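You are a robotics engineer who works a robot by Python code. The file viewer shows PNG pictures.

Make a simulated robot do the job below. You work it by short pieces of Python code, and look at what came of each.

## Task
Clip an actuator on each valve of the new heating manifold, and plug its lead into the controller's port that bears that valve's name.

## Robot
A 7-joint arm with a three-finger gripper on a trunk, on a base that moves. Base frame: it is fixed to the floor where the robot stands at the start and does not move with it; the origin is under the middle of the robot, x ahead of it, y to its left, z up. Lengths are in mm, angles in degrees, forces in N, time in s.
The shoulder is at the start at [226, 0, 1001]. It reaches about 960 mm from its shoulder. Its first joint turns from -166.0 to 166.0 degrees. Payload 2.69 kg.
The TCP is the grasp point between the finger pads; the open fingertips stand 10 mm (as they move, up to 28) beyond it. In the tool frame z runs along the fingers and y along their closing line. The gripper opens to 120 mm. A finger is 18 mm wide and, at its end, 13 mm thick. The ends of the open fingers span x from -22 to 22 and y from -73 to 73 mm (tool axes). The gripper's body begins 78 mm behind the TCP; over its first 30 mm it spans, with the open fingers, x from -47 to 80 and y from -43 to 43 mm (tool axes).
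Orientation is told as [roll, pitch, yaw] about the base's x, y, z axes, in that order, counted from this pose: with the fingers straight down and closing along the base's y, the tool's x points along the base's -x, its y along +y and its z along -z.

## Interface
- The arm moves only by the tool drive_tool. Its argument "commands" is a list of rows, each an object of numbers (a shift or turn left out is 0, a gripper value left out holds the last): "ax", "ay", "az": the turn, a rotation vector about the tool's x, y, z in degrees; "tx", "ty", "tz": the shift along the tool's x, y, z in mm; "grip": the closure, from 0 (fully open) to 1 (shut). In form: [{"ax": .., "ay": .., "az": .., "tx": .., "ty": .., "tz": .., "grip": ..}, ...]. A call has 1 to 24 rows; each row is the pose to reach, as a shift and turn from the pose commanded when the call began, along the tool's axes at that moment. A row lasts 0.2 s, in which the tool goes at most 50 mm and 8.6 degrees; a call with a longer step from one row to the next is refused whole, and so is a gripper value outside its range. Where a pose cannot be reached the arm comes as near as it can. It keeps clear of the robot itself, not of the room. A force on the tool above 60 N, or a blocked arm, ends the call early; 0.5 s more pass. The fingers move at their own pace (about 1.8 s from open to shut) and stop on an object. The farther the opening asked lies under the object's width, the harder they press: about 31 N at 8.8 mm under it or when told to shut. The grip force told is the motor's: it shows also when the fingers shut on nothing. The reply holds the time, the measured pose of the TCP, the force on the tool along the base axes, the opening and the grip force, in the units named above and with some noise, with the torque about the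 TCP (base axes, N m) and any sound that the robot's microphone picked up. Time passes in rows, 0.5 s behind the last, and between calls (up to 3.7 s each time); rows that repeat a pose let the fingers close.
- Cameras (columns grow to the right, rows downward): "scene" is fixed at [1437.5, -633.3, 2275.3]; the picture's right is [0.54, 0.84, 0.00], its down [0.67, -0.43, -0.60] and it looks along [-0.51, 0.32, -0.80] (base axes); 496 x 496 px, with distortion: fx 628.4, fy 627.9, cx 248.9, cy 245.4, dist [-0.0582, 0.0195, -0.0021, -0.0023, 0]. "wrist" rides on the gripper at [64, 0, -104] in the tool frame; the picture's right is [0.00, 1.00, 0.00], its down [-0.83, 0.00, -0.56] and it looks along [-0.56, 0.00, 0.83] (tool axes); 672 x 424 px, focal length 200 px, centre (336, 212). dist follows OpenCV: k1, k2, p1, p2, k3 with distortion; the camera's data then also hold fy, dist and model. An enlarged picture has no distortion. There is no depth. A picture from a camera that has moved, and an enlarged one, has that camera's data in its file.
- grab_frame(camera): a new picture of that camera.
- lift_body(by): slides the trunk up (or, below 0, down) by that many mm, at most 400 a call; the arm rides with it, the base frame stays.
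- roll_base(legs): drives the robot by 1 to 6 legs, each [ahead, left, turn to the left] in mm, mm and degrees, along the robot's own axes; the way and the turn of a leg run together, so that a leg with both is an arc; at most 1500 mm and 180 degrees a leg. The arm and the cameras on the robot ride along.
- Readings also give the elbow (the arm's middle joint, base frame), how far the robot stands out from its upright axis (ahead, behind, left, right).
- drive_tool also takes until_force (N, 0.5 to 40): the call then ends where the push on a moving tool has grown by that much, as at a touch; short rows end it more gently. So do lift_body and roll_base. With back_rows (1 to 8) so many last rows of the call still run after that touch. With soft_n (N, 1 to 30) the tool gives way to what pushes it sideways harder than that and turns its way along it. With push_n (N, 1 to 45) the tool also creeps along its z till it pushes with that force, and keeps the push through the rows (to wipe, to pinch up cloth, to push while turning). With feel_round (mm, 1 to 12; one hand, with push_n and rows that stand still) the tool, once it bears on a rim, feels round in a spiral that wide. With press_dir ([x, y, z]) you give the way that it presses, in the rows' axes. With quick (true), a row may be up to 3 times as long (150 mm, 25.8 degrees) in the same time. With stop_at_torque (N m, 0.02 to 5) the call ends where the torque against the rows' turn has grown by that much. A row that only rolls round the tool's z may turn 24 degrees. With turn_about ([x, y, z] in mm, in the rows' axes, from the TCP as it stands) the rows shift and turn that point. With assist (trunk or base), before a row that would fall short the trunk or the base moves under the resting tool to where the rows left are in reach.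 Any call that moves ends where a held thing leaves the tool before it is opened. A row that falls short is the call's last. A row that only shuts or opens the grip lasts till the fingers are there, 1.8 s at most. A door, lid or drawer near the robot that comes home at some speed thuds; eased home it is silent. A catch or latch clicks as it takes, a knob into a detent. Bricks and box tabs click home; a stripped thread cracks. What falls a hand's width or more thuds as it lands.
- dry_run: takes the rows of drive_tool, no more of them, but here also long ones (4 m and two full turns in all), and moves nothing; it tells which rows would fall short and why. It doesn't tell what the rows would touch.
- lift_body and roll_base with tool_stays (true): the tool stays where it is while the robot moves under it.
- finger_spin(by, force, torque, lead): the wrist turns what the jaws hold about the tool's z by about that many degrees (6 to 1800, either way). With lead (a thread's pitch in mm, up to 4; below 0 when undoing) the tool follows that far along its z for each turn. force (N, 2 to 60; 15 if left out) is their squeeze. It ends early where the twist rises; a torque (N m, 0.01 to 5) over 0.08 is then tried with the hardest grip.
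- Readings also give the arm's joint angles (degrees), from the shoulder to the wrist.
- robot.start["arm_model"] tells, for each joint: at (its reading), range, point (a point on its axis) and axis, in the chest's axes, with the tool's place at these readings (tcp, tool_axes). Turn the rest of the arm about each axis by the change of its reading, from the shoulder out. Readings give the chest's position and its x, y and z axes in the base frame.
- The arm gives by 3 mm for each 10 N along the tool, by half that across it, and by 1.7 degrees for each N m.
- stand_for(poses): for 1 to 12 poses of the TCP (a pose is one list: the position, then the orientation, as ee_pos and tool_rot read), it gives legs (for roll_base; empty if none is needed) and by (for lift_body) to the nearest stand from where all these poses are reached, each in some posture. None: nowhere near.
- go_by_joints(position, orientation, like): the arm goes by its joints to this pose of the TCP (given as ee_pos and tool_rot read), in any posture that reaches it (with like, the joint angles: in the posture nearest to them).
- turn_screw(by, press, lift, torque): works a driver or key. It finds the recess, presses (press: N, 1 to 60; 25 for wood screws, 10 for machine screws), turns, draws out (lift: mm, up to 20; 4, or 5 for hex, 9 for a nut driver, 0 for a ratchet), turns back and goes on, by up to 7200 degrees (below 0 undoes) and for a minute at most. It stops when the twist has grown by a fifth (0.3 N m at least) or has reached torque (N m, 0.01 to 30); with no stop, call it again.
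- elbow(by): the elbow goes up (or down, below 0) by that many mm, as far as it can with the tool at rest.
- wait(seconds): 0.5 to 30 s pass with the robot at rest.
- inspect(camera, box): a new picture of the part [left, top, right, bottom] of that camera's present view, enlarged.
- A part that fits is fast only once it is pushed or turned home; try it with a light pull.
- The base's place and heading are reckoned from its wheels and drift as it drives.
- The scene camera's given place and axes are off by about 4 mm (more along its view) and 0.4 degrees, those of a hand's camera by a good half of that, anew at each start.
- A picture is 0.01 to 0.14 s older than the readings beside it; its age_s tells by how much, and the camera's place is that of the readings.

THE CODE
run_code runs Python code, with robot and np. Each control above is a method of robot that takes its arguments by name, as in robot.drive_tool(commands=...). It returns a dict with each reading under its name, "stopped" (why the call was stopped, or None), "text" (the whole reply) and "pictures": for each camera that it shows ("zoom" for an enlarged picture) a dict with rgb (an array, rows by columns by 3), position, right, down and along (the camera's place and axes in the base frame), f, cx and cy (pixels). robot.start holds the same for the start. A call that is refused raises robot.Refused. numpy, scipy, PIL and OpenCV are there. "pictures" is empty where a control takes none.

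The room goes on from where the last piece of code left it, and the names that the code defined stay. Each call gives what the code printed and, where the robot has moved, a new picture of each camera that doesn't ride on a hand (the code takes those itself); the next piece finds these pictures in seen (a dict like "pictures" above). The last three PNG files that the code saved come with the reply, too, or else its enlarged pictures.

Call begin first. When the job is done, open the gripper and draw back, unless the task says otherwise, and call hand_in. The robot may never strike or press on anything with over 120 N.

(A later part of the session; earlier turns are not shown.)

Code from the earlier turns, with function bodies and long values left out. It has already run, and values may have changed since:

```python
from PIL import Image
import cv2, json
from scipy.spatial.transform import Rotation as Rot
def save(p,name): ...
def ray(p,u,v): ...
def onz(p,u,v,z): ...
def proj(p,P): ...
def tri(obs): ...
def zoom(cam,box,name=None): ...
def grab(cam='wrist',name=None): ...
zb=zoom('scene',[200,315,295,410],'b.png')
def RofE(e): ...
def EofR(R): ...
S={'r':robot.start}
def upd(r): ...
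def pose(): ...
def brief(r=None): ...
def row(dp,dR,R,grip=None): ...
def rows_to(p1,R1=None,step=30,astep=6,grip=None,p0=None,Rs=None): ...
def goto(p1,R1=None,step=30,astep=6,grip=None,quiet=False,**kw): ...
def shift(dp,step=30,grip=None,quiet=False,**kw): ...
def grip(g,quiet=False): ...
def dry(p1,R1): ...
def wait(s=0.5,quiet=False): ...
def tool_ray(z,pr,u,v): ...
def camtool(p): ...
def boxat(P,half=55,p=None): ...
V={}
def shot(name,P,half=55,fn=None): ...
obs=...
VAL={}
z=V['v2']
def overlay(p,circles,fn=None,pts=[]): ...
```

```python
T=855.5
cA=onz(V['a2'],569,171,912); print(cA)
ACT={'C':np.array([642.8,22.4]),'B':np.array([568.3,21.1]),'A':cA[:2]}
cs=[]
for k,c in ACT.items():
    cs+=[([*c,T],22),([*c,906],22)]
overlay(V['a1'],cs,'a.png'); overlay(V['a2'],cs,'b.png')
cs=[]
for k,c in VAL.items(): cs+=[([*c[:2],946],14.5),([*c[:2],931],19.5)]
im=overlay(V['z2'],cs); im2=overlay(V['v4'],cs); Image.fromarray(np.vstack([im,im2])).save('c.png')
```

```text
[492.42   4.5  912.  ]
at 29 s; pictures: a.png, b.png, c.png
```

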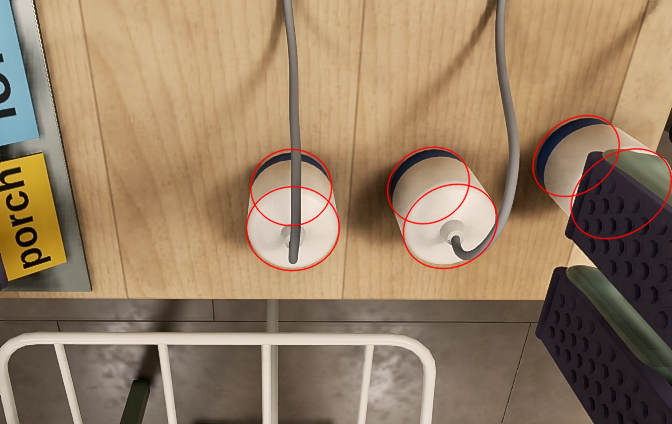

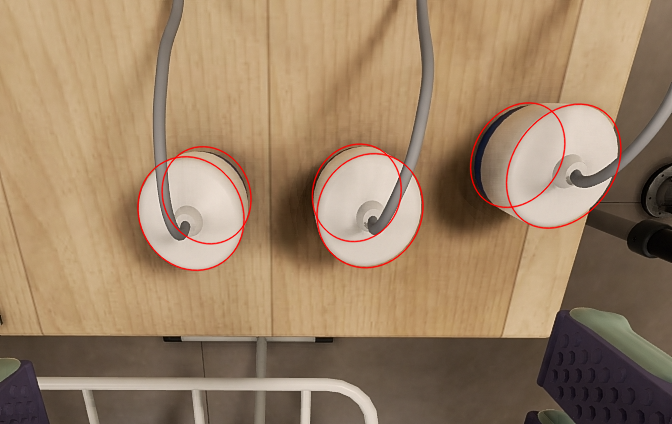

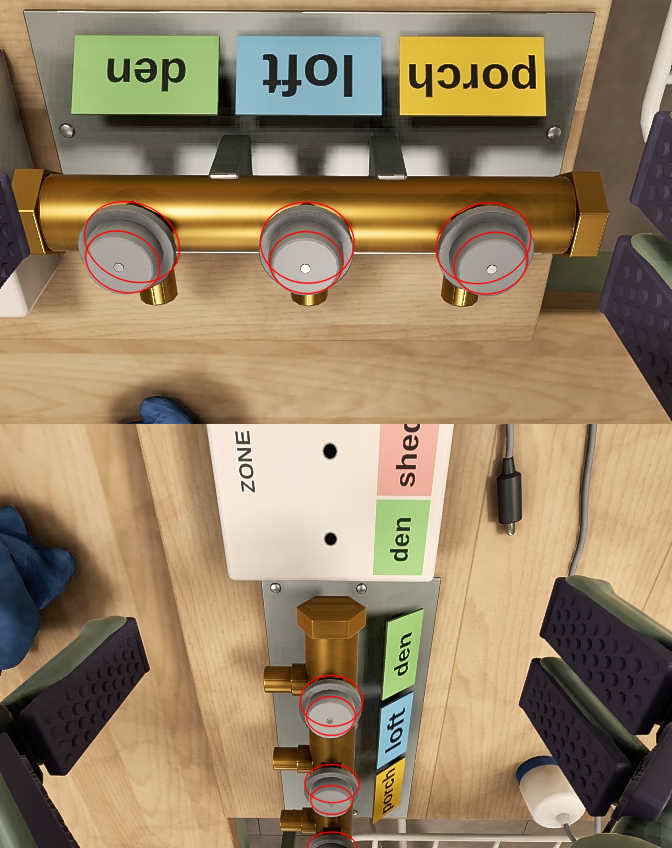

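```python
def settle(p1,R1,n=2,tol=0.8,quiet=False,**kw):
    for i in range(n):
        wait(0.5,True); p,R=pose()
        if np.linalg.norm(p-p1)<tol and np.degrees(Rot.from_matrix(R1@R.T).magnitude())<0.4: break
        r=goto(p1,R1,quiet=True,**kw)
        if r['stopped']: break
    if not quiet: brief()
Y90=RofE([0,0,90])
c=ACT['C']
goto([*c,990],Y90,grip=0.48); settle(np.array([*c,990]),Y90)
shot('p1',[*c,900],80,'a.png')
goto([*c,945],Y90,step=15); settle(np.array([*c,945]),Y90)
z=shot('p2',[*c,900],90)
P,R=pose()
overlay(z,[([*c,906],22),([*P[:2],906],3)],'b.png')
```

```text
t 30.3 p [641.7, 21.7, 989.4] rot [0.2, -0.4, 90.0] F [-0.1, -0.6, 0.4] M [0.03, 0.01, -0.03] w 61.9 0.6 stop None
   q [-61.6, 107.3, 67.4, 109.6, 65.5, 104.7, 35.4] elb [416.9, 284.7, 1122.0]
   > joints allow a turn about the tool's z of: [140.0, -210.0]
t 32.3 p [642.7, 22.8, 989.5] rot [0.2, 0.5, 90.1] F [0.2, -0.1, -1.0] M [-0.04, 0.02, -0.01] w 61.9 0.0 stop None
   q [-61.8, 107.0, 67.0, 109.4, 65.4, 104.5, 35.7] elb [415.4, 283.7, 1119.2]
   > joints allow a turn about the tool's z of: [140.0, -210.0]
p1 cam in tool [  66.83    1.28 -105.92] rot err [ 0.18  0.12 -0.18]
t 33.3 p [643.0, 23.1, 946.7] rot [-0.4, 0.0, 89.6] F [-0.4, 0.5, -0.6] M [0.02, 0.05, 0.04] w 61.9 0.1 stop None
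   q [-62.4, 104.0, 70.9, 113.4, 69.5, 101.2, 35.1] elb [418.4, 293.9, 1100.4]
   > joints allow a turn about the tool's z of: [140.0, -210.0]
t 35.4 p [643.6, 22.2, 945.2] rot [0.5, 0.1, 90.0] F [-0.1, -0.4, 0.2] M [0.01, -0.02, 0.01] w 61.9 0.0 stop None
   q [-62.3, 103.9, 71.2, 113.0, 69.1, 101.4, 34.8] elb [415.3, 291.7, 1100.8]
   > joints allow a turn about the tool's z of: [140.0, -210.0]
p2 cam in tool [  64.48    0.41 -103.89] rot err [ 0.06  0.18 -0.22]
at 35 s; pictures: scene, a.png, b.png
```

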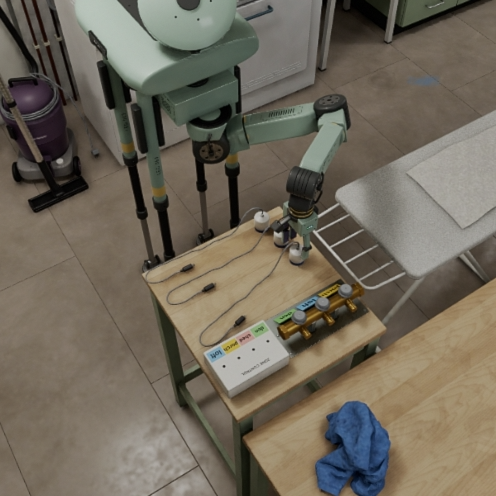

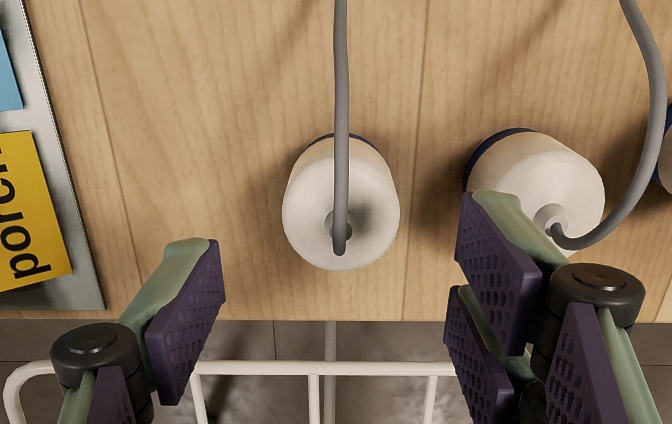

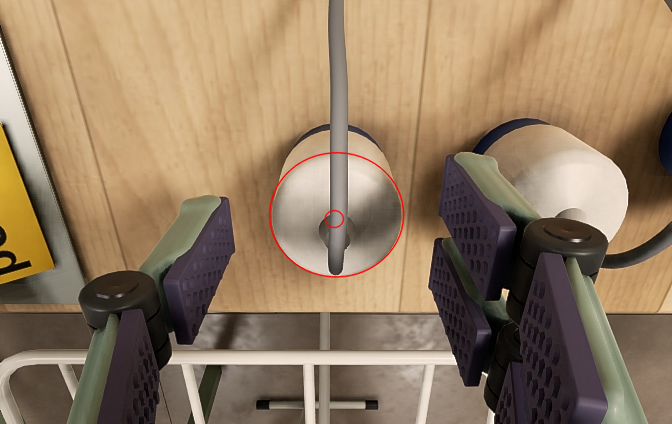

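```python
P,R=pose()
shift([-0.8,0,897-P[2]],step=5,until_force=6)
wait(0.5)
shot('p3',[*c,900],110,'a.png')
grip(0.62)
grip(1.0)
wait(0.5)
shot('p4',[*c,900],110,'b.png')
```

```text
t 37.9 p [643.0, 22.2, 897.9] rot [0.5, 0.0, 90.0] F [0.7, -0.4, 0.1] M [0.0, -0.02, -0.02] w 61.9 0.0 stop None
   q [-62.9, 100.6, 75.9, 116.5, 73.8, 97.8, 33.9] elb [417.9, 297.9, 1076.8]
   > joints allow a turn about the tool's z of: [140.0, -210.0]
t 38.4 p [642.9, 22.4, 897.6] rot [0.5, 0.0, 90.0] F [0.1, 0.0, -0.1] M [-0.01, 0.01, -0.01] w 61.9 0.0 stop None
   q [-62.9, 100.5, 75.9, 116.6, 73.8, 97.8, 33.9] elb [414.3, 295.8, 1075.0]
   > mean force: [0.23, -0.06, 0.12]
p3 cam in tool [  65.7     1.1  -103.59] rot err [ 0.03  0.24 -0.24]
t 39.2 p [642.9, 22.4, 897.7] rot [0.5, 0.0, 90.0] F [0.2, 0.4, 0.5] M [0.0, 0.02, 0.0] w 46.0 0.0 stop None
   q [-62.9, 100.6, 75.9, 116.6, 73.8, 97.8, 33.9] elb [414.3, 295.8, 1075.0]
   > mean force: [0.12, -0.19, -0.04]
   > joints allow a turn about the tool's z of: [140.0, -210.0]
t 40.2 p [642.8, 22.4, 897.8] rot [0.5, 0.0, 90.0] F [-0.5, 0.1, 0.7] M [-0.03, -0.01, 0.0] w 43.7 30.0 stop None
   q [-62.9, 100.6, 75.9, 116.6, 73.8, 97.8, 33.9] elb [414.3, 295.8, 1075.0]
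   > mean force: [-0.3, 0.28, 0.19]
   > joints allow a turn about the tool's z of: [140.0, -210.0]
t 40.7 p [642.8, 22.4, 897.8] rot [0.5, 0.0, 90.0] F [-0.7, 0.0, -0.3] M [-0.02, -0.02, -0.03] w 43.7 29.9 stop None
   q [-62.9, 100.6, 75.9, 116.6, 73.8, 97.8, 33.9] elb [414.3, 295.8, 1075.0]
   > mean force: [-0.08, -0.22, -0.18]
p4 cam in tool [  65.7     1.1  -103.49] rot err [ 0.04  0.24 -0.24]
at 41 s; pictures: scene, a.png, b.png
```

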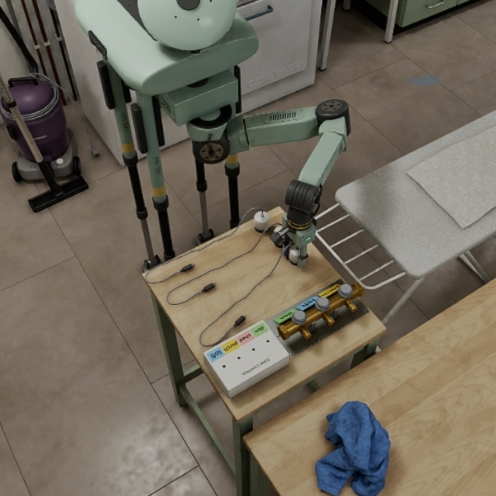

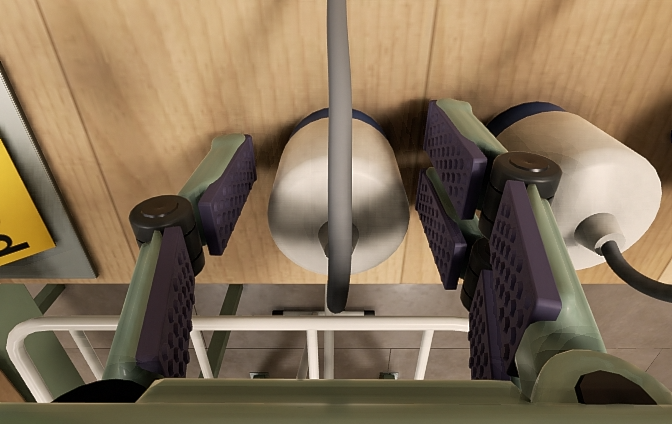

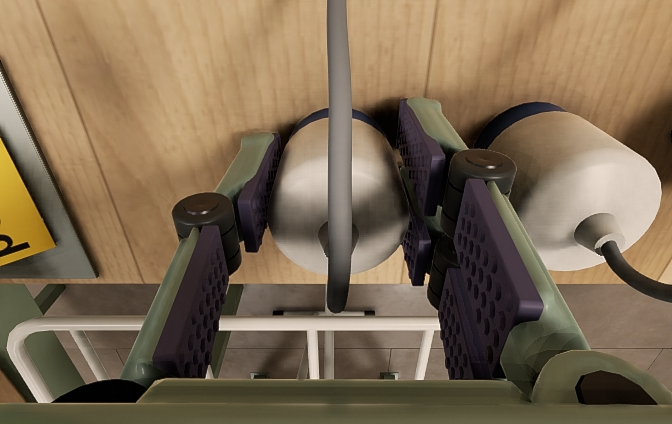

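```python
ZG={'C':pose()[0][2]-T}
goto([643,22,930],Y90,step=8)
goto([680,-5,1012],Y90,step=15)
goto([833.8,-110.2,1015],Y90,step=15); settle(np.array([833.8,-110.2,1015]),Y90)
z=shot('d1',[833.8,-110.2,950],80)
overlay(z,[([833.8,-110.2,946],14.5),([833.8,-110.2,931],19.5),(pose()[0]-[0,0,ZG['C']],21.5)],'a.png')
save(V['d1w'],'b.png')
zoom('scene',[130,190,400,430],'c.png')
```

```text
t 42.0 p [641.5, 22.2, 930.0] rot [0.2, 0.2, 90.0] F [0.1, -0.1, -1.5] M [-0.04, 0.03, -0.04] w 43.7 30.1 stop None
   q [-62.9, 102.7, 72.4, 114.7, 70.7, 99.8, 34.5] elb [414.9, 294.6, 1092.9]
   > joints allow a turn about the tool's z of: [140.0, -210.0]
t 43.8 p [680.8, -6.8, 1012.3] rot [-0.2, -0.1, 90.0] F [0.0, 0.0, -1.8] M [-0.02, 0.0, -0.04] w 43.7 30.2 stop None
   q [-53.8, 110.0, 69.0, 100.1, 65.9, 105.7, 36.6] elb [450.4, 249.7, 1136.1]
   > joints allow a turn about the tool's z of: [140.0, -210.0]
t 46.9 p [832.1, -108.3, 1015.6] rot [-0.2, -0.1, 90.0] F [0.7, 0.3, -0.5] M [-0.03, 0.02, -0.01] w 43.7 30.2 stop None
   q [-21.0, 111.3, 82.7, 57.7, 75.4, 107.0, 49.6] elb [548.4, 87.8, 1137.5]
   > joints allow a turn about the tool's z of: [120.0, -220.0]
t 49.1 p [834.1, -110.4, 1015.8] rot [0.2, 0.1, 89.9] F [0.9, -0.3, -1.3] M [0.02, 0.01, 0.03] w 43.7 30.5 stop None
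   q [-20.2, 111.3, 82.8, 56.4, 75.4, 107.4, 50.2] elb [552.8, 83.5, 1137.8]
   > joints allow a turn about the tool's z of: [120.0, -220.0]
d1 cam in tool [  64.98   -0.95 -104.49] rot err [-0.07  0.16 -0.41]
at 49 s; pictures: scene, a.png, b.png, c.png
```

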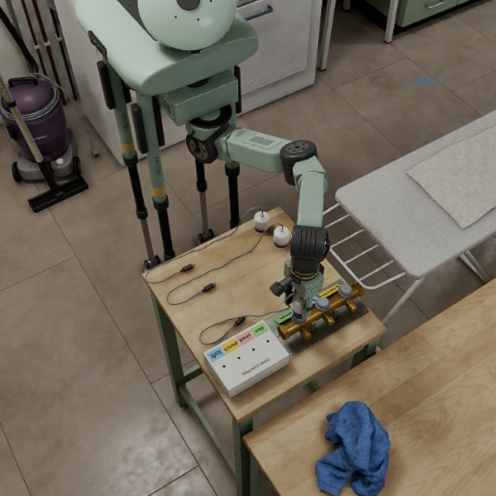

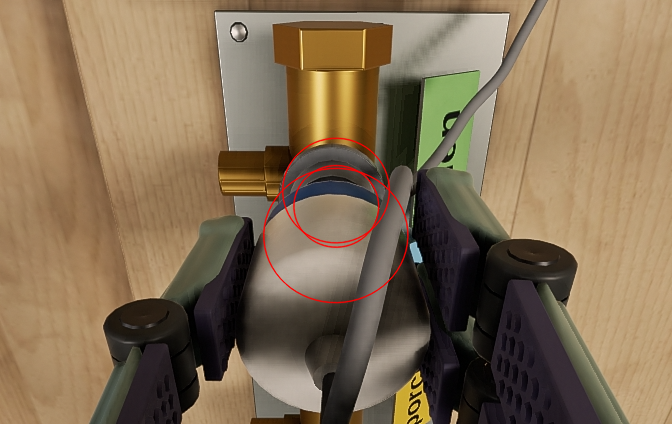

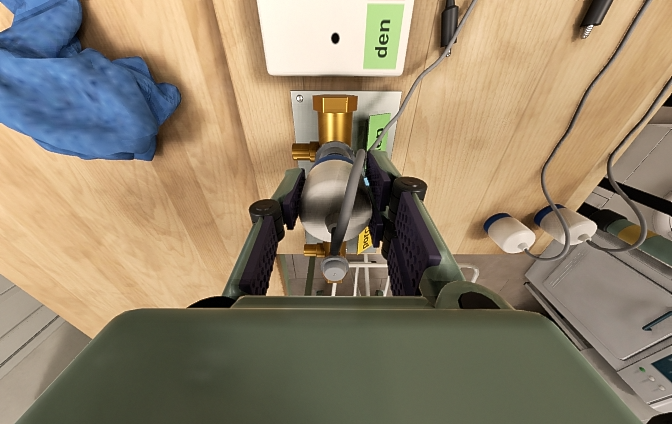

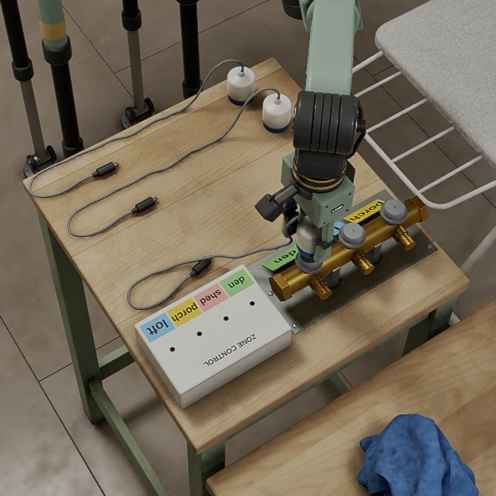

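```python
shift([0,0,-18],step=6,until_force=5)
z=shot('d2',[833.8,-110.2,950],70,'a.png')
shift([0,0,-28],step=2,until_force=5)
wait(0.5)
z=shot('d3',[833.8,-110.2,950],70,'b.png')
print('bottom z',pose()[0][2]-ZG['C'])
```

```text
t 50.2 p [834.6, -110.2, 998.1] rot [0.1, 0.1, 89.9] F [0.6, 0.3, -1.6] M [-0.01, 0.0, 0.03] w 43.7 29.6 stop None
   q [-21.5, 109.9, 83.2, 59.4, 75.7, 105.7, 48.9] elb [555.4, 90.7, 1127.1]
   > joints allow a turn about the tool's z of: [120.0, -220.0]
d2 cam in tool [  65.18    1.77 -103.78] rot err [-0.01  0.15 -0.4 ]
t 52.8 p [834.9, -112.1, 979.4] rot [0.2, 0.2, 89.9] F [4.2, -4.3, -1.4] M [-0.05, 0.05, -0.01] w 43.7 30.0 stop stopped in row 11: the force on the tool changed by as much as was asked; the commanded pose now lies on the row's line, as far along as the tool got
   q [-22.2, 108.5, 83.6, 61.4, 76.1, 104.2, 48.0] elb [554.8, 97.7, 1120.9]
   > joints allow a turn about the tool's z of: [120.0, -220.0]
   > heard: snap
   > stopped in row 11: the force on the tool changed by as much as was asked; the commanded pose now lies on the row's line, as far along as the tool got
t 53.4 p [834.9, -112.1, 979.4] rot [0.1, 0.3, 89.9] F [3.7, -6.7, -0.4] M [-0.08, 0.07, -0.01] w 43.7 30.2 stop None
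   q [-22.2, 108.5, 83.6, 61.4, 76.1, 104.1, 48.0] elb [554.8, 97.7, 1120.9]
   > mean force: [3.83, -4.7, -1.02]
d3 cam in tool [  63.95   -0.03 -105.17] rot err [-0.09  0.2  -0.36]
bottom z 937.1
at 53 s; pictures: scene, a.png, b.png
```

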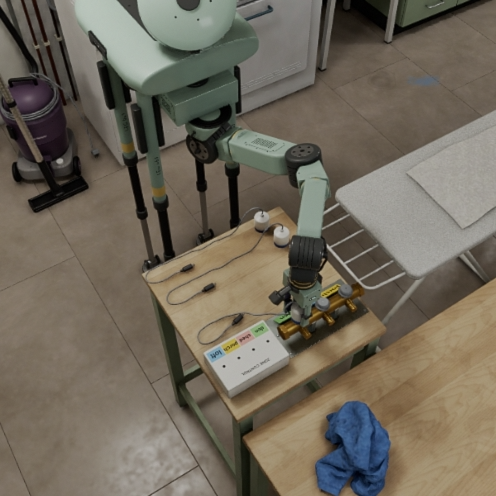

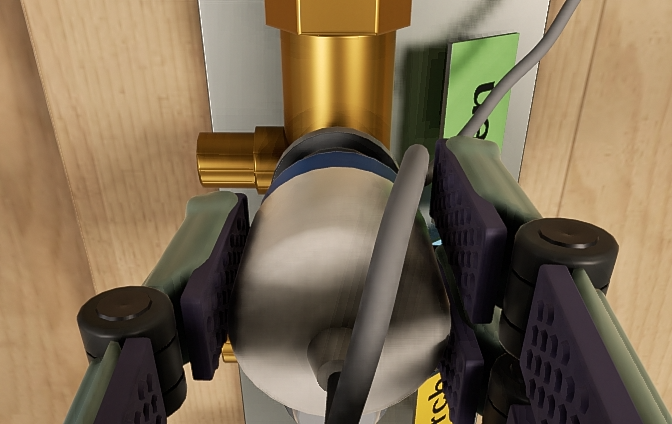

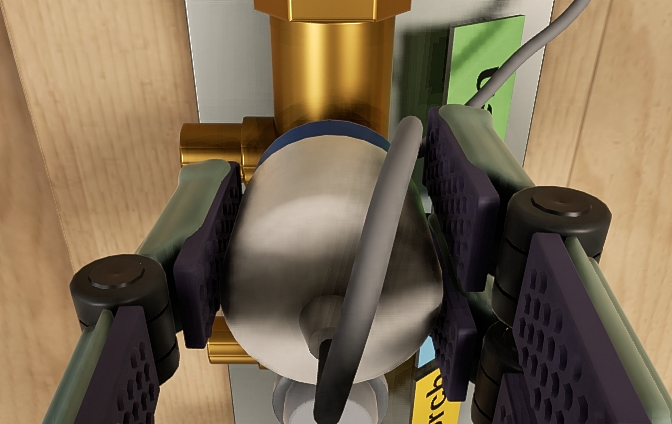

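```python
def rel(dp,n=1,hold=0,grip=None,**kw):
    P,R=pose(); dp=np.array(dp,float)
    rows=[row(dp*(i+1)/n,np.eye(3),R,grip) for i in range(n)]; rows+= [dict(rows[-1]) for i in range(hold)]
    r=upd(robot.drive_tool(commands=rows,**kw)); return r
def fp(tag=''):
    r=S['r']; ex=[l for l in r['text'].split('\n') if l.startswith(('heard','stopped')) or 'felt' in l or 'touch' in l or 'sank' in l]
    print(tag,'p',r['ee_pos'],'rot',r['tool_rot'],'F',r.get('mean force',r['ft_force']),'M',r['moment'],'w',r['gripper_width'],r['finger_force'],ex)
rel([0.6,-0.7,0],1,3); fp('relax')
for i in range(5):
    rel([0,0,-1.5],2,3); fp('down')
    if S['r'].get('mean force',S['r']['ft_force'])[2]>16: break
```

```text
relax p [835.0, -112.1, 979.4] rot [0.1, 0.3, 89.9] F [1.14, -4.02, 0.94] M [-0.12, 0.1, 0.04] w 43.7 29.9 []
down p [834.9, -112.1, 979.4] rot [0.1, 0.2, 89.9] F [3.1, -2.31, 2.96] M [-0.08, 0.1, -0.04] w 43.7 30.2 []
down p [834.9, -112.1, 979.4] rot [0.0, 0.2, 89.9] F [4.02, -2.85, 6.95] M [0.0, 0.18, -0.02] w 43.7 29.8 []
down p [834.9, -112.2, 979.4] rot [0.0, 0.2, 89.9] F [4.16, -2.21, 8.39] M [-0.04, 0.11, -0.05] w 43.7 30.0 []
down p [834.9, -112.1, 979.4] rot [0.0, 0.2, 89.9] F [3.33, -4.09, 10.17] M [0.02, 0.04, -0.01] w 43.7 29.9 []
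down p [834.9, -112.1, 979.4] rot [0.0, 0.2, 89.9] F [4.36, -3.84, 14.02] M [0.06, 0.23, -0.03] w 43.7 29.8 []
at 60 s; pictures: scene
```

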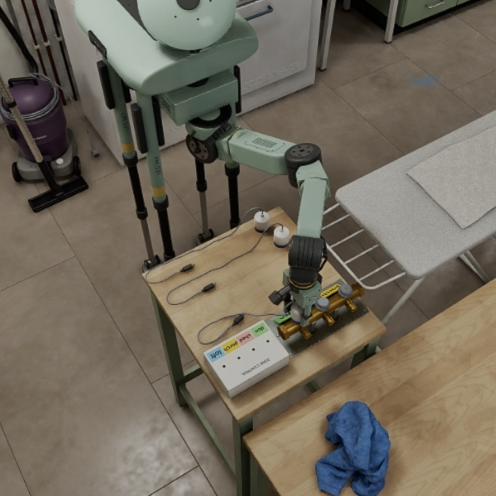

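```python
def Fm(): return np.array(S['r'].get('mean force',S['r']['ft_force']))
for i in range(4):
    rel([0,0,-1.5],2,3); fp('down')
    if Fm()[2]>23: break
z0=pose()[0][2]
for i in range(12):
    rel([0,0,2.0],2,3); fp('up')
    if Fm()[2]<-9 or pose()[0][2]>z0+3: break
```

```text
down p [834.9, -112.1, 979.3] rot [0.0, 0.2, 89.9] F [4.59, -3.92, 15.6] M [0.02, 0.11, -0.04] w 43.7 30.1 []
down p [834.8, -112.1, 979.3] rot [-0.2, 0.2, 90.0] F [4.97, -3.7, 18.84] M [0.0, 0.1, -0.02] w 43.7 29.8 []
down p [834.7, -112.1, 979.2] rot [-0.5, 0.2, 89.9] F [5.13, -3.7, 22.36] M [0.05, -0.02, -0.04] w 43.7 30.4 []
down p [834.7, -112.2, 979.1] rot [-0.6, 0.1, 89.9] F [4.01, -1.22, 24.74] M [0.04, -0.08, -0.02] w 43.7 30.3 []
up p [834.6, -112.2, 979.1] rot [-0.6, 0.1, 89.9] F [6.32, -2.36, 20.36] M [0.08, -0.11, -0.03] w 43.7 29.8 []
up p [834.6, -112.2, 979.1] rot [-0.6, 0.1, 89.9] F [5.32, -2.26, 16.83] M [0.04, -0.17, -0.01] w 43.7 29.9 []
up p [834.7, -112.2, 979.1] rot [-0.6, 0.1, 89.9] F [4.28, -2.35, 13.31] M [-0.05, -0.16, -0.02] w 43.7 30.1 []
up p [834.7, -112.2, 979.1] rot [-0.5, 0.1, 89.9] F [3.49, -2.15, 9.22] M [-0.03, -0.24, -0.04] w 43.7 29.9 []
up p [834.7, -112.2, 979.1] rot [-0.5, 0.1, 89.9] F [2.93, -2.1, 5.38] M [-0.03, -0.29, 0.02] w 43.7 29.8 []
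up p [834.7, -112.2, 979.1] rot [-0.5, 0.1, 89.9] F [1.66, -2.11, 1.96] M [-0.01, -0.29, 0.05] w 43.7 29.9 []
up p [834.8, -112.1, 979.1] rot [-0.4, 0.2, 89.9] F [-3.58, -2.64, -2.66] M [-0.07, -0.62, 0.09] w 43.7 29.7 []
up p [834.8, -112.1, 979.1] rot [-0.4, 0.2, 89.9] F [-0.22, -2.21, -7.08] M [-0.14, -0.48, -0.04] w 43.7 30.0 []
up p [834.0, -110.6, 984.2] rot [0.1, 0.1, 90.1] F [-0.05, -1.79, -3.87] M [-0.05, 0.0, 0.0] w 43.7 29.5 ['heard: pop']
at 74 s; pictures: scene
```

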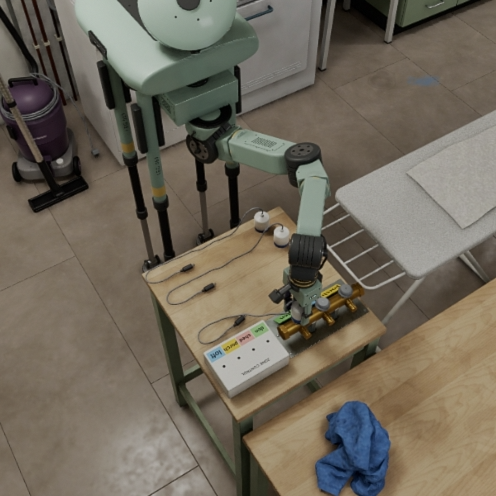

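```python
for i in range(12):
    rel([0,0,-1.2],2,3); fp('down')
    if Fm()[2]>14: break
```

```text
down p [834.4, -111.6, 984.2] rot [0.1, 0.1, 90.1] F [0.18, -0.27, -0.91] M [-0.02, -0.03, 0.04] w 43.7 29.7 []
down p [834.8, -109.7, 981.8] rot [0.2, 0.1, 90.1] F [0.03, 0.22, -1.12] M [-0.01, 0.02, 0.02] w 43.7 30.4 []
down p [834.8, -109.8, 981.9] rot [0.1, 0.1, 90.1] F [-0.02, -0.22, -0.87] M [0.03, 0.04, 0.02] w 43.7 30.1 []
down p [835.0, -111.3, 980.3] rot [0.1, 0.1, 90.1] F [0.12, 0.06, -1.2] M [0.02, -0.02, 0.0] w 43.7 30.3 []
down p [835.0, -111.3, 979.9] rot [0.1, 0.1, 90.1] F [-0.04, -0.08, -0.4] M [0.0, 0.0, -0.06] w 43.7 30.0 []
down p [833.5, -111.6, 978.9] rot [-0.1, 0.3, 90.0] F [-0.43, -1.87, 3.58] M [-0.01, -0.13, 0.01] w 43.7 29.7 ['heard: snap']
down p [833.5, -111.6, 978.9] rot [-0.1, 0.3, 90.0] F [0.03, -2.49, 3.57] M [-0.05, -0.11, 0.01] w 43.7 30.2 []
down p [833.5, -111.6, 978.9] rot [-0.1, 0.3, 90.0] F [-0.07, -1.05, 7.44] M [-0.02, -0.09, 0.01] w 43.7 30.1 []
down p [833.5, -111.6, 978.9] rot [-0.1, 0.3, 90.0] F [4.76, -1.03, 11.88] M [0.02, -0.01, 0.01] w 43.7 30.1 []
down p [833.5, -111.6, 978.9] rot [-0.1, 0.3, 90.0] F [4.51, -2.63, 13.32] M [0.01, -0.01, 0.01] w 43.7 30.1 []
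down p [833.5, -111.6, 978.9] rot [-0.1, 0.3, 90.0] F [6.25, -1.5, 15.29] M [0.04, -0.02, -0.01] w 43.7 29.9 []
at 86 s; pictures: scene
```

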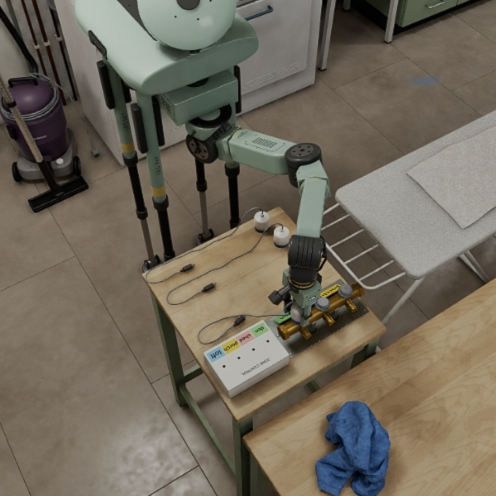

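```python
rel([0,0,5.5],3,3); fp('relax')
grip(0.5,True); fp('open')
shot('d4',[833.8,-110.2,950],90,'a.png')
rel([0,0,50],6,0); fp()
goto([800,-130,1100],Y90,step=15); wait(0.5,True)
shot('d5',[770,-170,870],130,'b.png')
zoom('scene',[190,260,330,400],'c.png')
```

```text
relax p [833.5, -111.6, 978.9] rot [-0.1, 0.3, 90.0] F [1.46, -2.39, 3.03] M [0.01, -0.1, 0.08] w 43.7 30.4 []
open p [833.5, -111.7, 979.0] rot [-0.1, 0.3, 90.0] F [0.19, -0.34, 0.03] M [-0.03, 0.01, 0.0] w 60.3 0.0 []
d4 cam in tool [  65.65   -0.28 -105.76] rot err [ 0.04  0.18 -0.18]
 p [832.7, -110.2, 1025.8] rot [0.3, -0.1, 89.9] F [0.4, -0.6, 0.1] M [0.01, 0.0, 0.02] w 60.3 0.1 []
t 92.1 p [802.8, -130.2, 1101.7] rot [-0.2, 0.2, 90.1] F [-0.7, -0.4, -0.2] M [0.02, -0.01, -0.04] w 60.3 0.1 stop None
   q [-16.7, 118.5, 80.1, 51.4, 72.2, 114.3, 48.9] elb [535.6, 55.9, 1176.7]
   > joints allow a turn about the tool's z of: [120.0, -220.0]
d5 cam in tool [  66.46    0.85 -104.37] rot err [-0.03  0.24 -0.09]
at 93 s; pictures: scene, a.png, b.png, c.png
```

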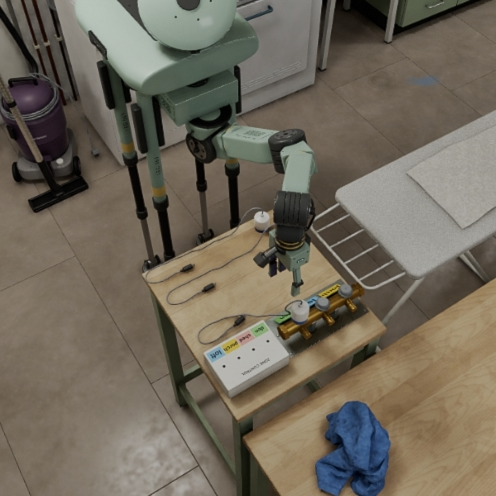

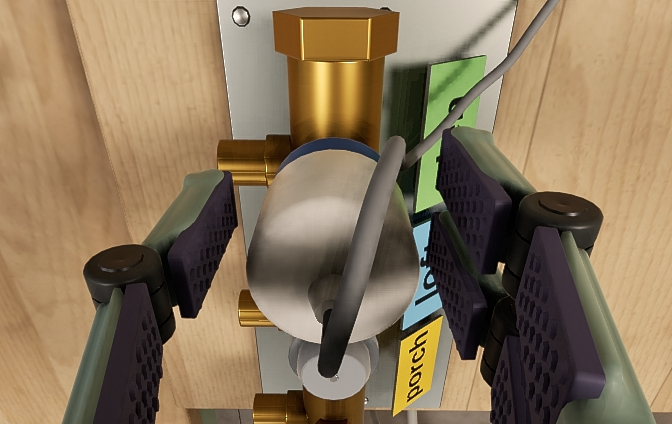

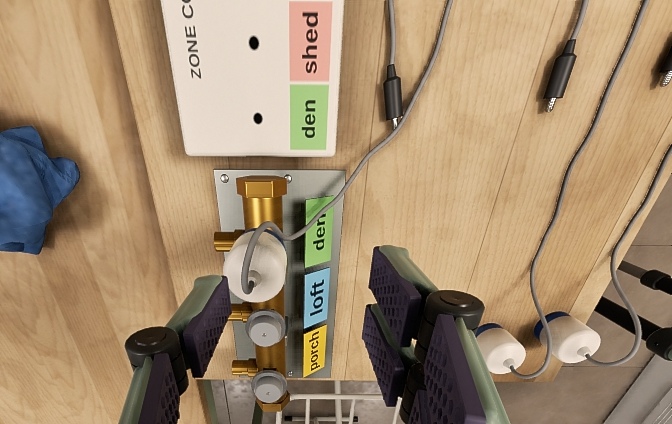

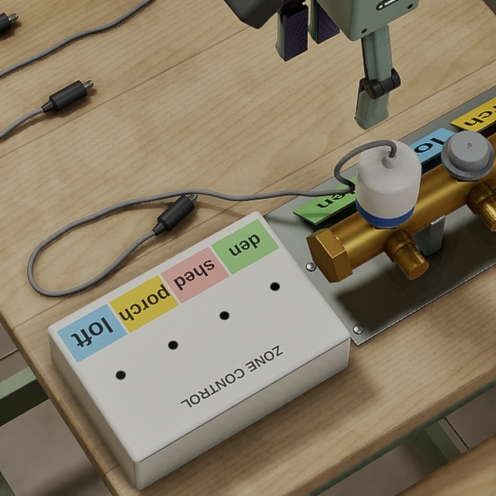

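```python
c=ACT['B']
goto([680,-20,1090],Y90,grip=0.52,quiet=True)
goto([*c,990],Y90,quiet=True); settle(np.array([*c,990]),Y90,1)
goto([*c,948],Y90,step=15,quiet=True); settle(np.array([*c,948]),Y90,1)
z=shot('p2',[*c,900],100)
P,R=pose()
overlay(z,[([*c,906],22),([*P[:2],906],3)],'b.png')
```

```text
t 97.0 p [568.7, 20.9, 988.2] rot [0.3, 0.2, 90.4] F [0.0, 0.1, -0.3] M [0.04, 0.02, -0.01] w 56.8 0.0 stop None
   q [-70.4, 108.3, 62.0, 122.3, 58.8, 102.1, 29.7] elb [364.8, 307.2, 1132.5]
   > joints allow a turn about the tool's z of: [150.0, -40.0]
t 98.9 p [567.6, 20.4, 947.1] rot [-0.1, -0.1, 90.1] F [0.7, 0.8, -0.2] M [-0.02, 0.02, -0.02] w 56.8 0.0 stop None
   q [-71.1, 105.4, 66.1, 126.4, 63.4, 99.0, 29.2] elb [367.7, 314.0, 1112.0]
   > joints allow a turn about the tool's z of: [150.0, -50.0]
p2 cam in tool [  63.22   -0.97 -104.81] rot err [-0.02  0.38 -0.19]
at 99 s; pictures: scene, b.png
```

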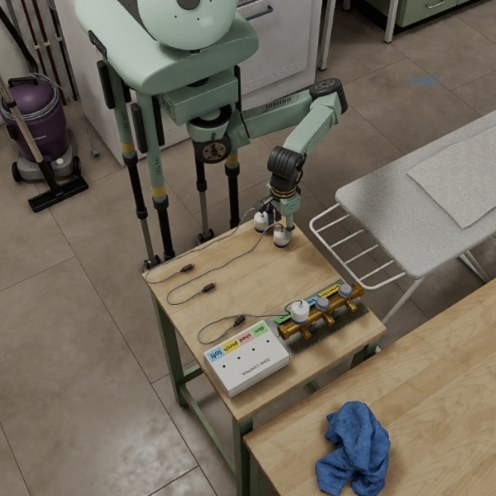

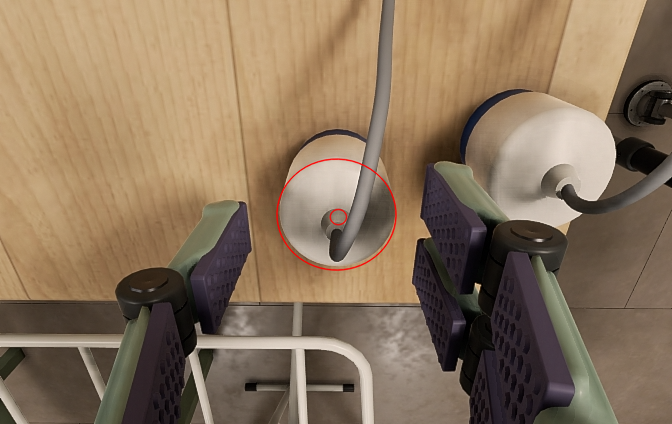

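```python
P,R=pose()
shift([0.5,0.3,897-P[2]],step=5,until_force=6,quiet=True); wait(0.5,True); fp()
shot('p3',[*c,900],110,'a.png')
grip(0.62,True); fp()
grip(1.0,True); wait(0.5,True); fp()
ZG['B']=pose()[0][2]-T
shot('p4',[*c,900],110,'b.png')
rel([0,0,35],5); fp()
goto([575,10,1000],Y90,step=15)
```

```text
p [566.7, 22.4, 896.9] rot [-0.1, -0.1, 90.0] F [-0.11, -0.05, -0.28] M [-0.04, 0.0, 0.01] w 56.8 0.0 []
p3 cam in tool [  65.82   -1.28 -105.81] rot err [ 0.13  0.22 -0.3 ]
 p [566.7, 22.5, 896.9] rot [-0.1, -0.1, 90.0] F [0.3, 0.38, 0.3] M [-0.04, 0.01, -0.04] w 45.3 0.1 []
 p [566.4, 22.1, 896.8] rot [-0.1, -0.1, 90.1] F [-0.02, 0.28, -0.08] M [-0.03, 0.0, 0.0] w 43.4 29.6 []
p4 cam in tool [  65.92   -1.17 -105.81] rot err [ 0.19  0.21 -0.21]
 p [567.1, 21.4, 932.5] rot [-0.1, -0.1, 90.1] F [0.2, -1.0, -1.3] M [-0.01, -0.03, 0.03] w 43.4 29.7 []
t 106.9 p [575.7, 10.7, 1002.1] rot [-0.1, -0.1, 90.0] F [-0.1, 0.8, -0.7] M [-0.01, 0.01, 0.03] w 43.4 30.0 stop None
   q [-68.1, 109.6, 61.4, 120.1, 58.3, 102.8, 29.3] elb [379.3, 299.8, 1138.6]
   > joints allow a turn about the tool's z of: [150.0, -40.0]
at 107 s; pictures: scene, a.png, b.png
```

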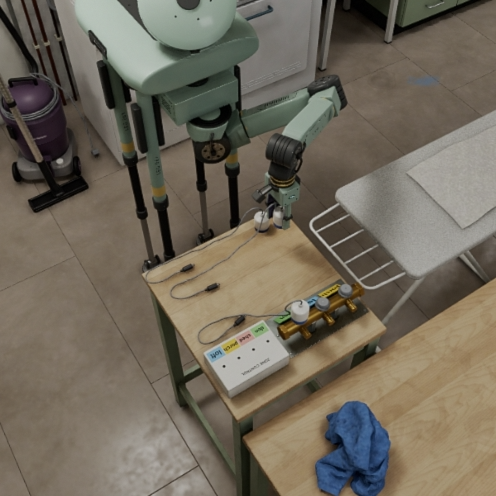

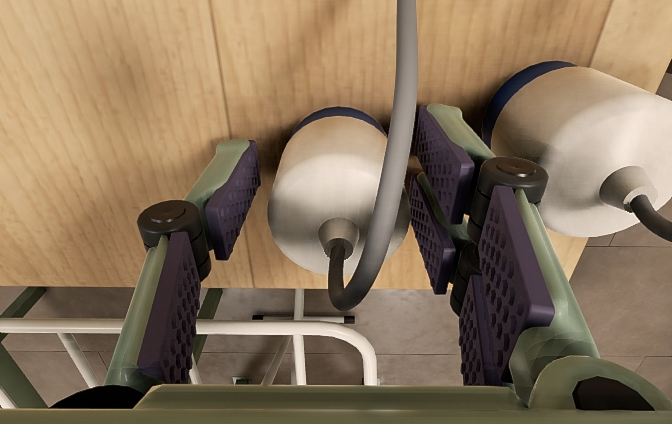

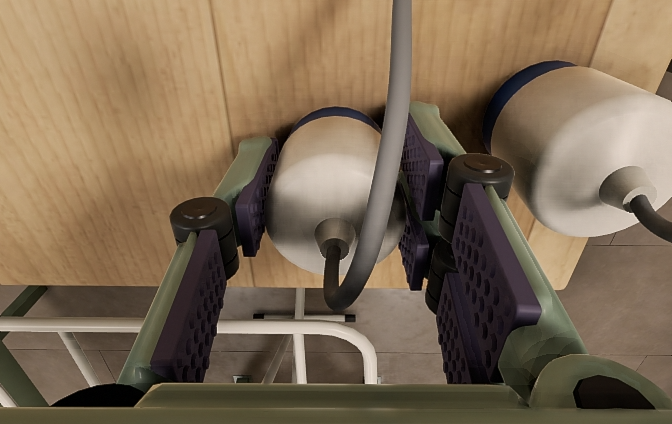

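```python
tv=np.array([834.2,-38.3])
goto([700,-38,1012],Y90,step=15,quiet=True)
goto([*tv,1012],Y90,step=15,quiet=True); settle(np.array([*tv,1012]),Y90,1)
goto([*tv,997],Y90,step=6,quiet=True); wait(0.5,True); fp()
z=shot('l2',[*tv,950],70,'a.png')
save(V['l2w'],'b.png')
zoom('scene',[130,190,400,430],'c.png')
```

```text
t 112.6 p [835.4, -39.3, 1013.0] rot [0.4, 0.0, 90.1] F [0.2, 0.7, -1.3] M [0.02, 0.01, -0.03] w 43.4 30.1 stop None
   q [-28.5, 111.4, 83.1, 59.7, 74.1, 106.7, 55.2] elb [536.5, 126.4, 1139.8]
   > joints allow a turn about the tool's z of: [110.0, -230.0]
 p [834.4, -38.6, 997.4] rot [-0.1, 0.2, 89.9] F [-0.14, 0.14, -1.03] M [0.02, 0.01, -0.01] w 43.4 29.8 []
l2 cam in tool [  64.87   -0.1  -104.77] rot err [ 0.04  0.3  -0.27]
at 114 s; pictures: scene, a.png, b.png, c.png
```

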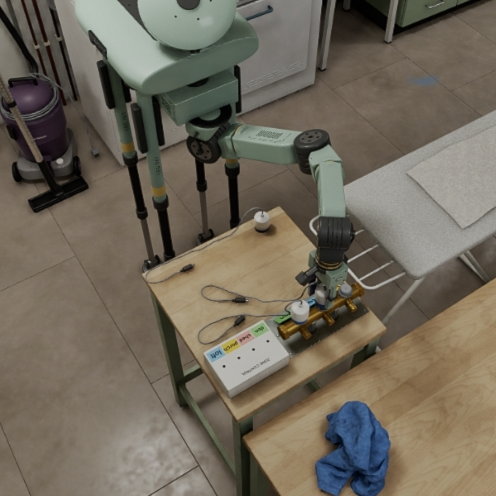

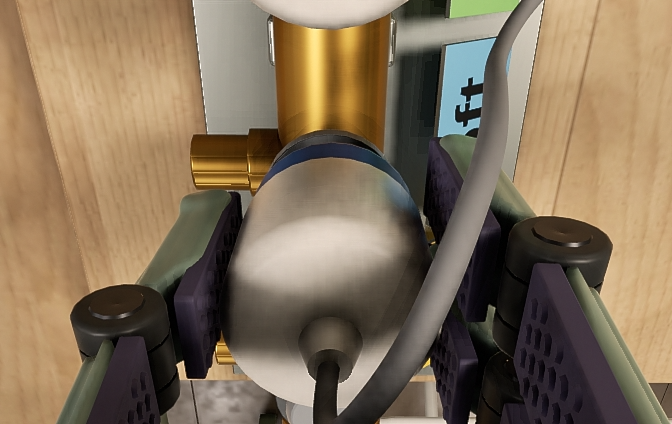

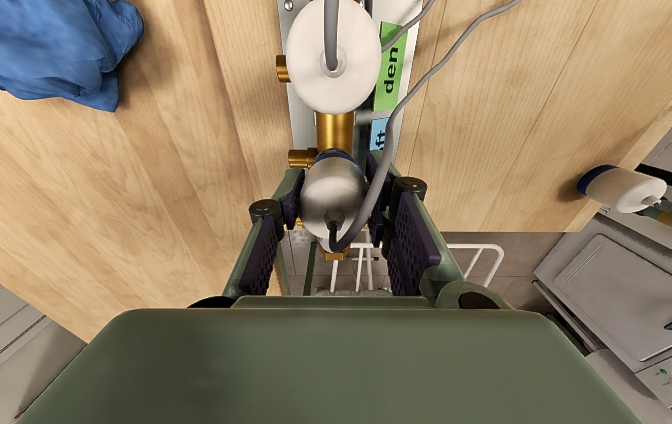

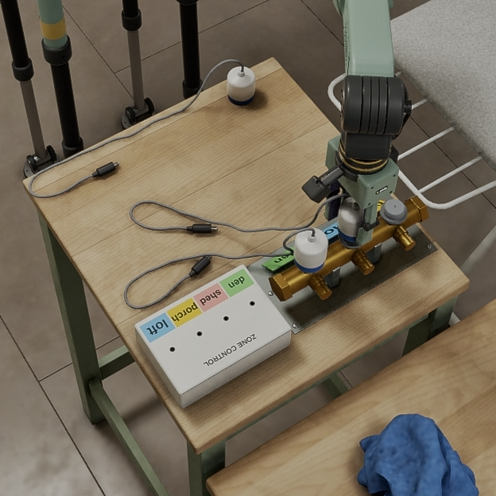

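```python
rel([-0.7,0.3,-24],12,until_force=6); fp('down')
wait(0.5,True); fp()
print('bottom z',pose()[0][2]-ZG['B'])
z=shot('l3',[*tv,950],70,'a.png')
```

```text
down p [835.7, -38.1, 979.6] rot [-0.2, 0.2, 89.9] F [0.9, 0.0, -0.2] M [0.01, -0.05, -0.04] w 43.4 29.8 ['heard: snap', "stopped in row 11: the force on the tool changed by as much as was asked; the commanded pose now lies on the row's line, as far along as the tool got"]
 p [835.7, -38.1, 979.6] rot [-0.2, 0.2, 89.9] F [0.63, -0.3, -0.15] M [-0.02, -0.05, -0.02] w 43.4 30.4 []
bottom z 938.3000000000001
l3 cam in tool [  64.27    0.92 -105.28] rot err [-0.05  0.26 -0.22]
at 117 s; pictures: scene, a.png
```

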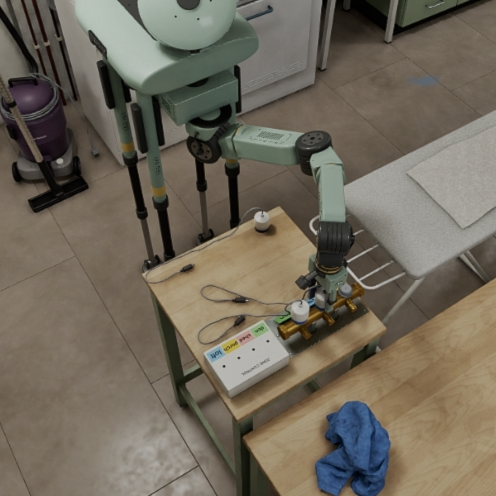

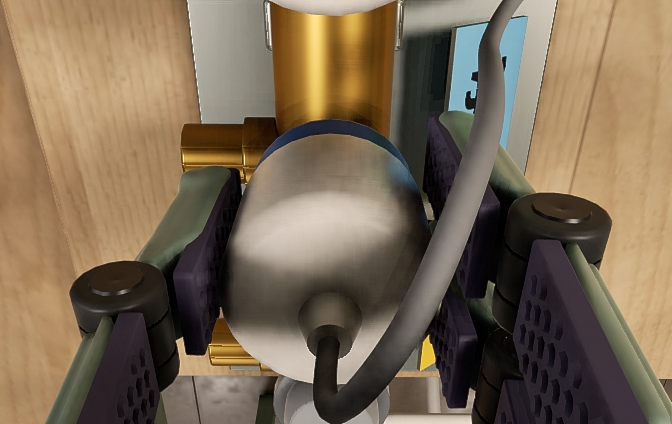

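```python
def press_and_test(fmax=15,pull=-3.5):
    for i in range(8):
        rel([0,0,-2],2,3); fp('down')
        if Fm()[2]>fmax: break
    z0=pose()[0][2]
    for i in range(16):
        d=2.0 if Fm()[2]>5 else 0.8
        rel([0,0,d],2,3); fp('up')
        if Fm()[2]<pull or pose()[0][2]>z0+2: break
    rel([0,0,-1.5],2,3); fp('relax')
press_and_test()
```

```text
down p [835.7, -38.1, 979.6] rot [-0.2, 0.2, 89.9] F [5.33, 0.83, 4.76] M [0.04, 0.04, -0.05] w 43.4 29.7 []
down p [835.7, -38.1, 979.6] rot [-0.2, 0.2, 89.9] F [3.8, 2.14, 8.36] M [0.07, 0.07, 0.01] w 43.4 30.1 []
down p [835.7, -38.2, 979.6] rot [-0.2, 0.1, 89.9] F [5.04, 2.17, 12.25] M [0.11, 0.07, -0.05] w 43.4 30.1 []
down p [835.7, -38.2, 979.6] rot [-0.2, 0.1, 89.9] F [4.84, 2.66, 13.59] M [0.04, 0.17, -0.07] w 43.4 29.9 []
down p [835.6, -38.1, 979.6] rot [-0.3, 0.0, 89.9] F [4.85, 0.92, 19.09] M [0.11, 0.11, -0.04] w 43.4 30.1 []
up p [835.6, -38.1, 979.6] rot [-0.3, 0.1, 89.9] F [6.78, -0.29, 14.94] M [0.06, 0.1, -0.04] w 43.4 29.9 []
up p [835.6, -38.1, 979.6] rot [-0.3, 0.1, 89.9] F [4.23, 2.23, 11.18] M [0.07, 0.05, -0.06] w 43.4 29.2 []
up p [835.7, -38.1, 979.6] rot [-0.3, 0.0, 89.9] F [3.08, 2.28, 7.27] M [0.06, -0.02, -0.02] w 43.4 29.6 []
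up p [835.7, -38.1, 979.6] rot [-0.3, 0.0, 89.9] F [2.71, 1.79, 3.6] M [0.08, -0.09, -0.03] w 43.4 30.0 []
up p [835.6, -38.1, 979.6] rot [-0.3, 0.1, 89.9] F [4.93, 0.7, 2.18] M [0.02, -0.05, -0.06] w 43.4 29.5 []
up p [835.7, -38.1, 979.6] rot [-0.3, 0.1, 89.9] F [1.86, 1.94, 0.32] M [0.07, -0.11, -0.05] w 43.4 29.6 []
up p [835.7, -38.1, 979.6] rot [-0.2, 0.1, 89.9] F [-0.33, 0.46, -0.27] M [0.03, -0.13, -0.02] w 43.4 29.8 []
up p [835.7, -38.1, 979.6] rot [-0.3, 0.1, 89.9] F [0.84, 2.57, -2.2] M [0.04, -0.13, -0.04] w 43.4 29.8 []
up p [835.7, -38.1, 979.6] rot [-0.2, 0.1, 89.9] F [-1.17, 1.18, -5.56] M [0.03, -0.12, -0.04] w 43.4 29.8 []
relax p [835.7, -38.1, 979.6] rot [-0.3, 0.1, 89.9] F [1.67, 1.74, -0.36] M [0.04, -0.12, -0.01] w 43.4 29.4 []
at 134 s; pictures: scene
```

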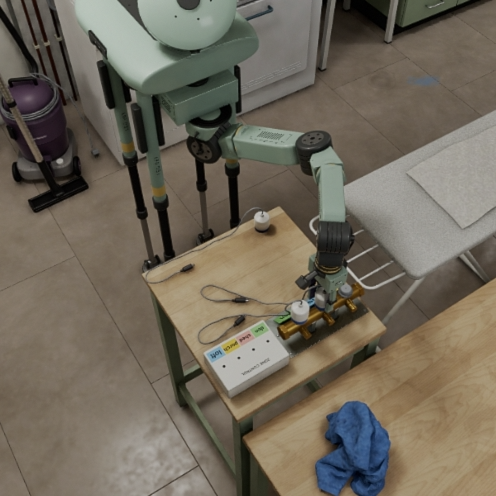

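```python
grip(0.5,True); fp('open')
rel([0,0,50],6,0); fp()
shot('l4',[*tv,950],110,'a.png')
rel([0,0,45],4,0); fp()
c=ACT['A']
goto([680,-10,1075],Y90,quiet=True)
dry([*c,897],Y90)
goto([*c,1000],Y90,quiet=True); settle(np.array([*c,1000]),Y90,1)
goto([*c,950],Y90,step=15,quiet=True); settle(np.array([*c,950]),Y90,1)
z=shot('p2',[*c,900],100)
P,R=pose()
overlay(z,[([*c,906],22),([*P[:2],906],3)],'b.png')
```

```text
open p [835.6, -38.4, 979.7] rot [-0.3, 0.1, 89.9] F [0.72, 0.72, -0.1] M [0.0, 0.0, 0.02] w 60.4 0.1 []
 p [832.6, -39.2, 1030.9] rot [-0.3, 0.1, 89.9] F [0.3, -0.3, -0.1] M [0.0, -0.01, 0.02] w 60.4 0.0 []
l4 cam in tool [  63.28    0.44 -104.59] rot err [-0.02  0.27 -0.33]
 p [833.5, -38.6, 1074.6] rot [-0.2, 0.1, 89.9] F [0.0, 0.7, 0.7] M [0.02, 0.01, -0.05] w 60.4 0.1 []
every row is in reach
t 142.2 p [490.9, 5.3, 1002.4] rot [0.2, 0.0, 89.9] F [-0.7, 0.2, 0.0] M [0.04, 0.03, -0.04] w 60.4 0.1 stop None
   q [-75.3, 108.4, 52.3, 132.7, 50.1, 102.3, 21.9] elb [338.7, 312.5, 1136.5]
   > joints allow a turn about the tool's z of: [160.0, -20.0]
t 144.4 p [490.7, 4.2, 948.1] rot [0.3, -0.1, 90.0] F [0.4, 1.2, 1.3] M [0.01, 0.01, 0.0] w 60.4 0.0 stop None
   q [-75.6, 105.0, 58.7, 138.4, 56.4, 98.2, 20.7] elb [339.5, 327.2, 1113.7]
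   > joints allow a turn about the tool's z of: [160.0, -30.0]
p2 cam in tool [  64.62    0.15 -105.81] rot err [ 0.09  0.24 -0.05]
at 144 s; pictures: scene, a.png, b.png
```

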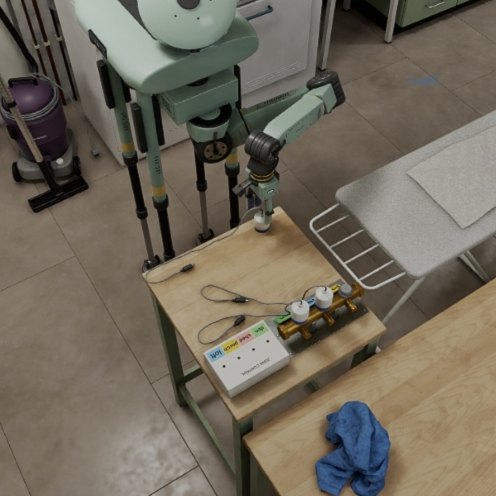

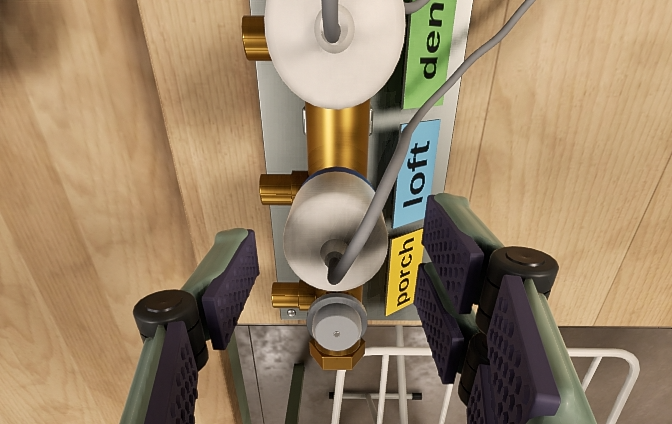

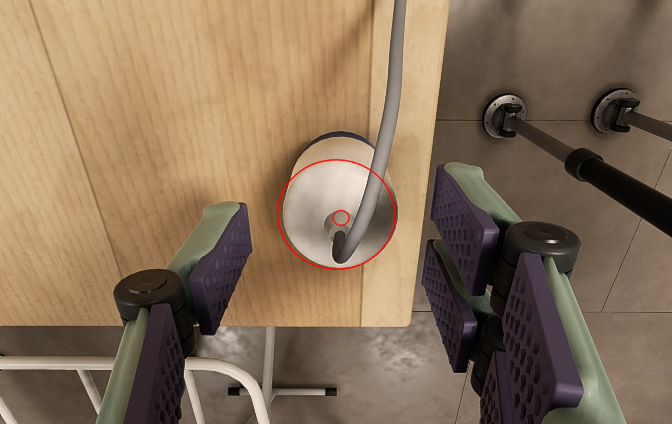

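```python
P,R=pose()
shift([0.3,0.0,897-P[2]],step=5,until_force=6,quiet=True); wait(0.5,True); fp()
shot('p3',[*c,900],110,'a.png')
grip(0.62,True); fp()
grip(1.0,True); wait(0.5,True); fp()
ZG['A']=pose()[0][2]-T
shot('p4',[*c,900],110,'b.png')
rel([0,0,25],5); fp()
goto([560,10,940],Y90,step=15)
zoom('scene',[130,190,400,430],'c.png')
```

```text
p [492.3, 3.7, 897.5] rot [0.3, -0.1, 90.0] F [0.14, -0.02, -0.04] M [0.0, -0.01, 0.0] w 60.4 0.1 []
p3 cam in tool [  65.02   -0.55 -105.22] rot err [ 0.09  0.2  -0.21]
 p [492.4, 3.7, 897.6] rot [0.3, -0.1, 90.0] F [0.03, -0.15, 0.17] M [-0.02, 0.0, 0.01] w 45.3 0.1 []
 p [492.3, 3.7, 897.6] rot [0.3, -0.1, 90.0] F [-0.22, 0.08, 0.45] M [-0.02, -0.03, 0.06] w 43.8 30.5 []
p4 cam in tool [  65.02   -0.55 -105.22] rot err [ 0.08  0.19 -0.21]
 p [493.0, 3.2, 922.1] rot [0.3, -0.1, 90.0] F [0.3, 0.2, -0.8] M [-0.01, 0.0, 0.0] w 43.8 30.3 []
t 152.4 p [558.7, 10.6, 941.5] rot [-0.3, -0.3, 90.0] F [0.1, -0.1, -0.4] M [-0.01, -0.04, 0.01] w 43.8 30.3 stop None
   q [-70.4, 104.6, 66.3, 129.1, 63.9, 98.3, 26.4] elb [372.5, 313.1, 1106.0]
   > joints allow a turn about the tool's z of: [150.0, -60.0]
at 152 s; pictures: scene, a.png, b.png, c.png
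```

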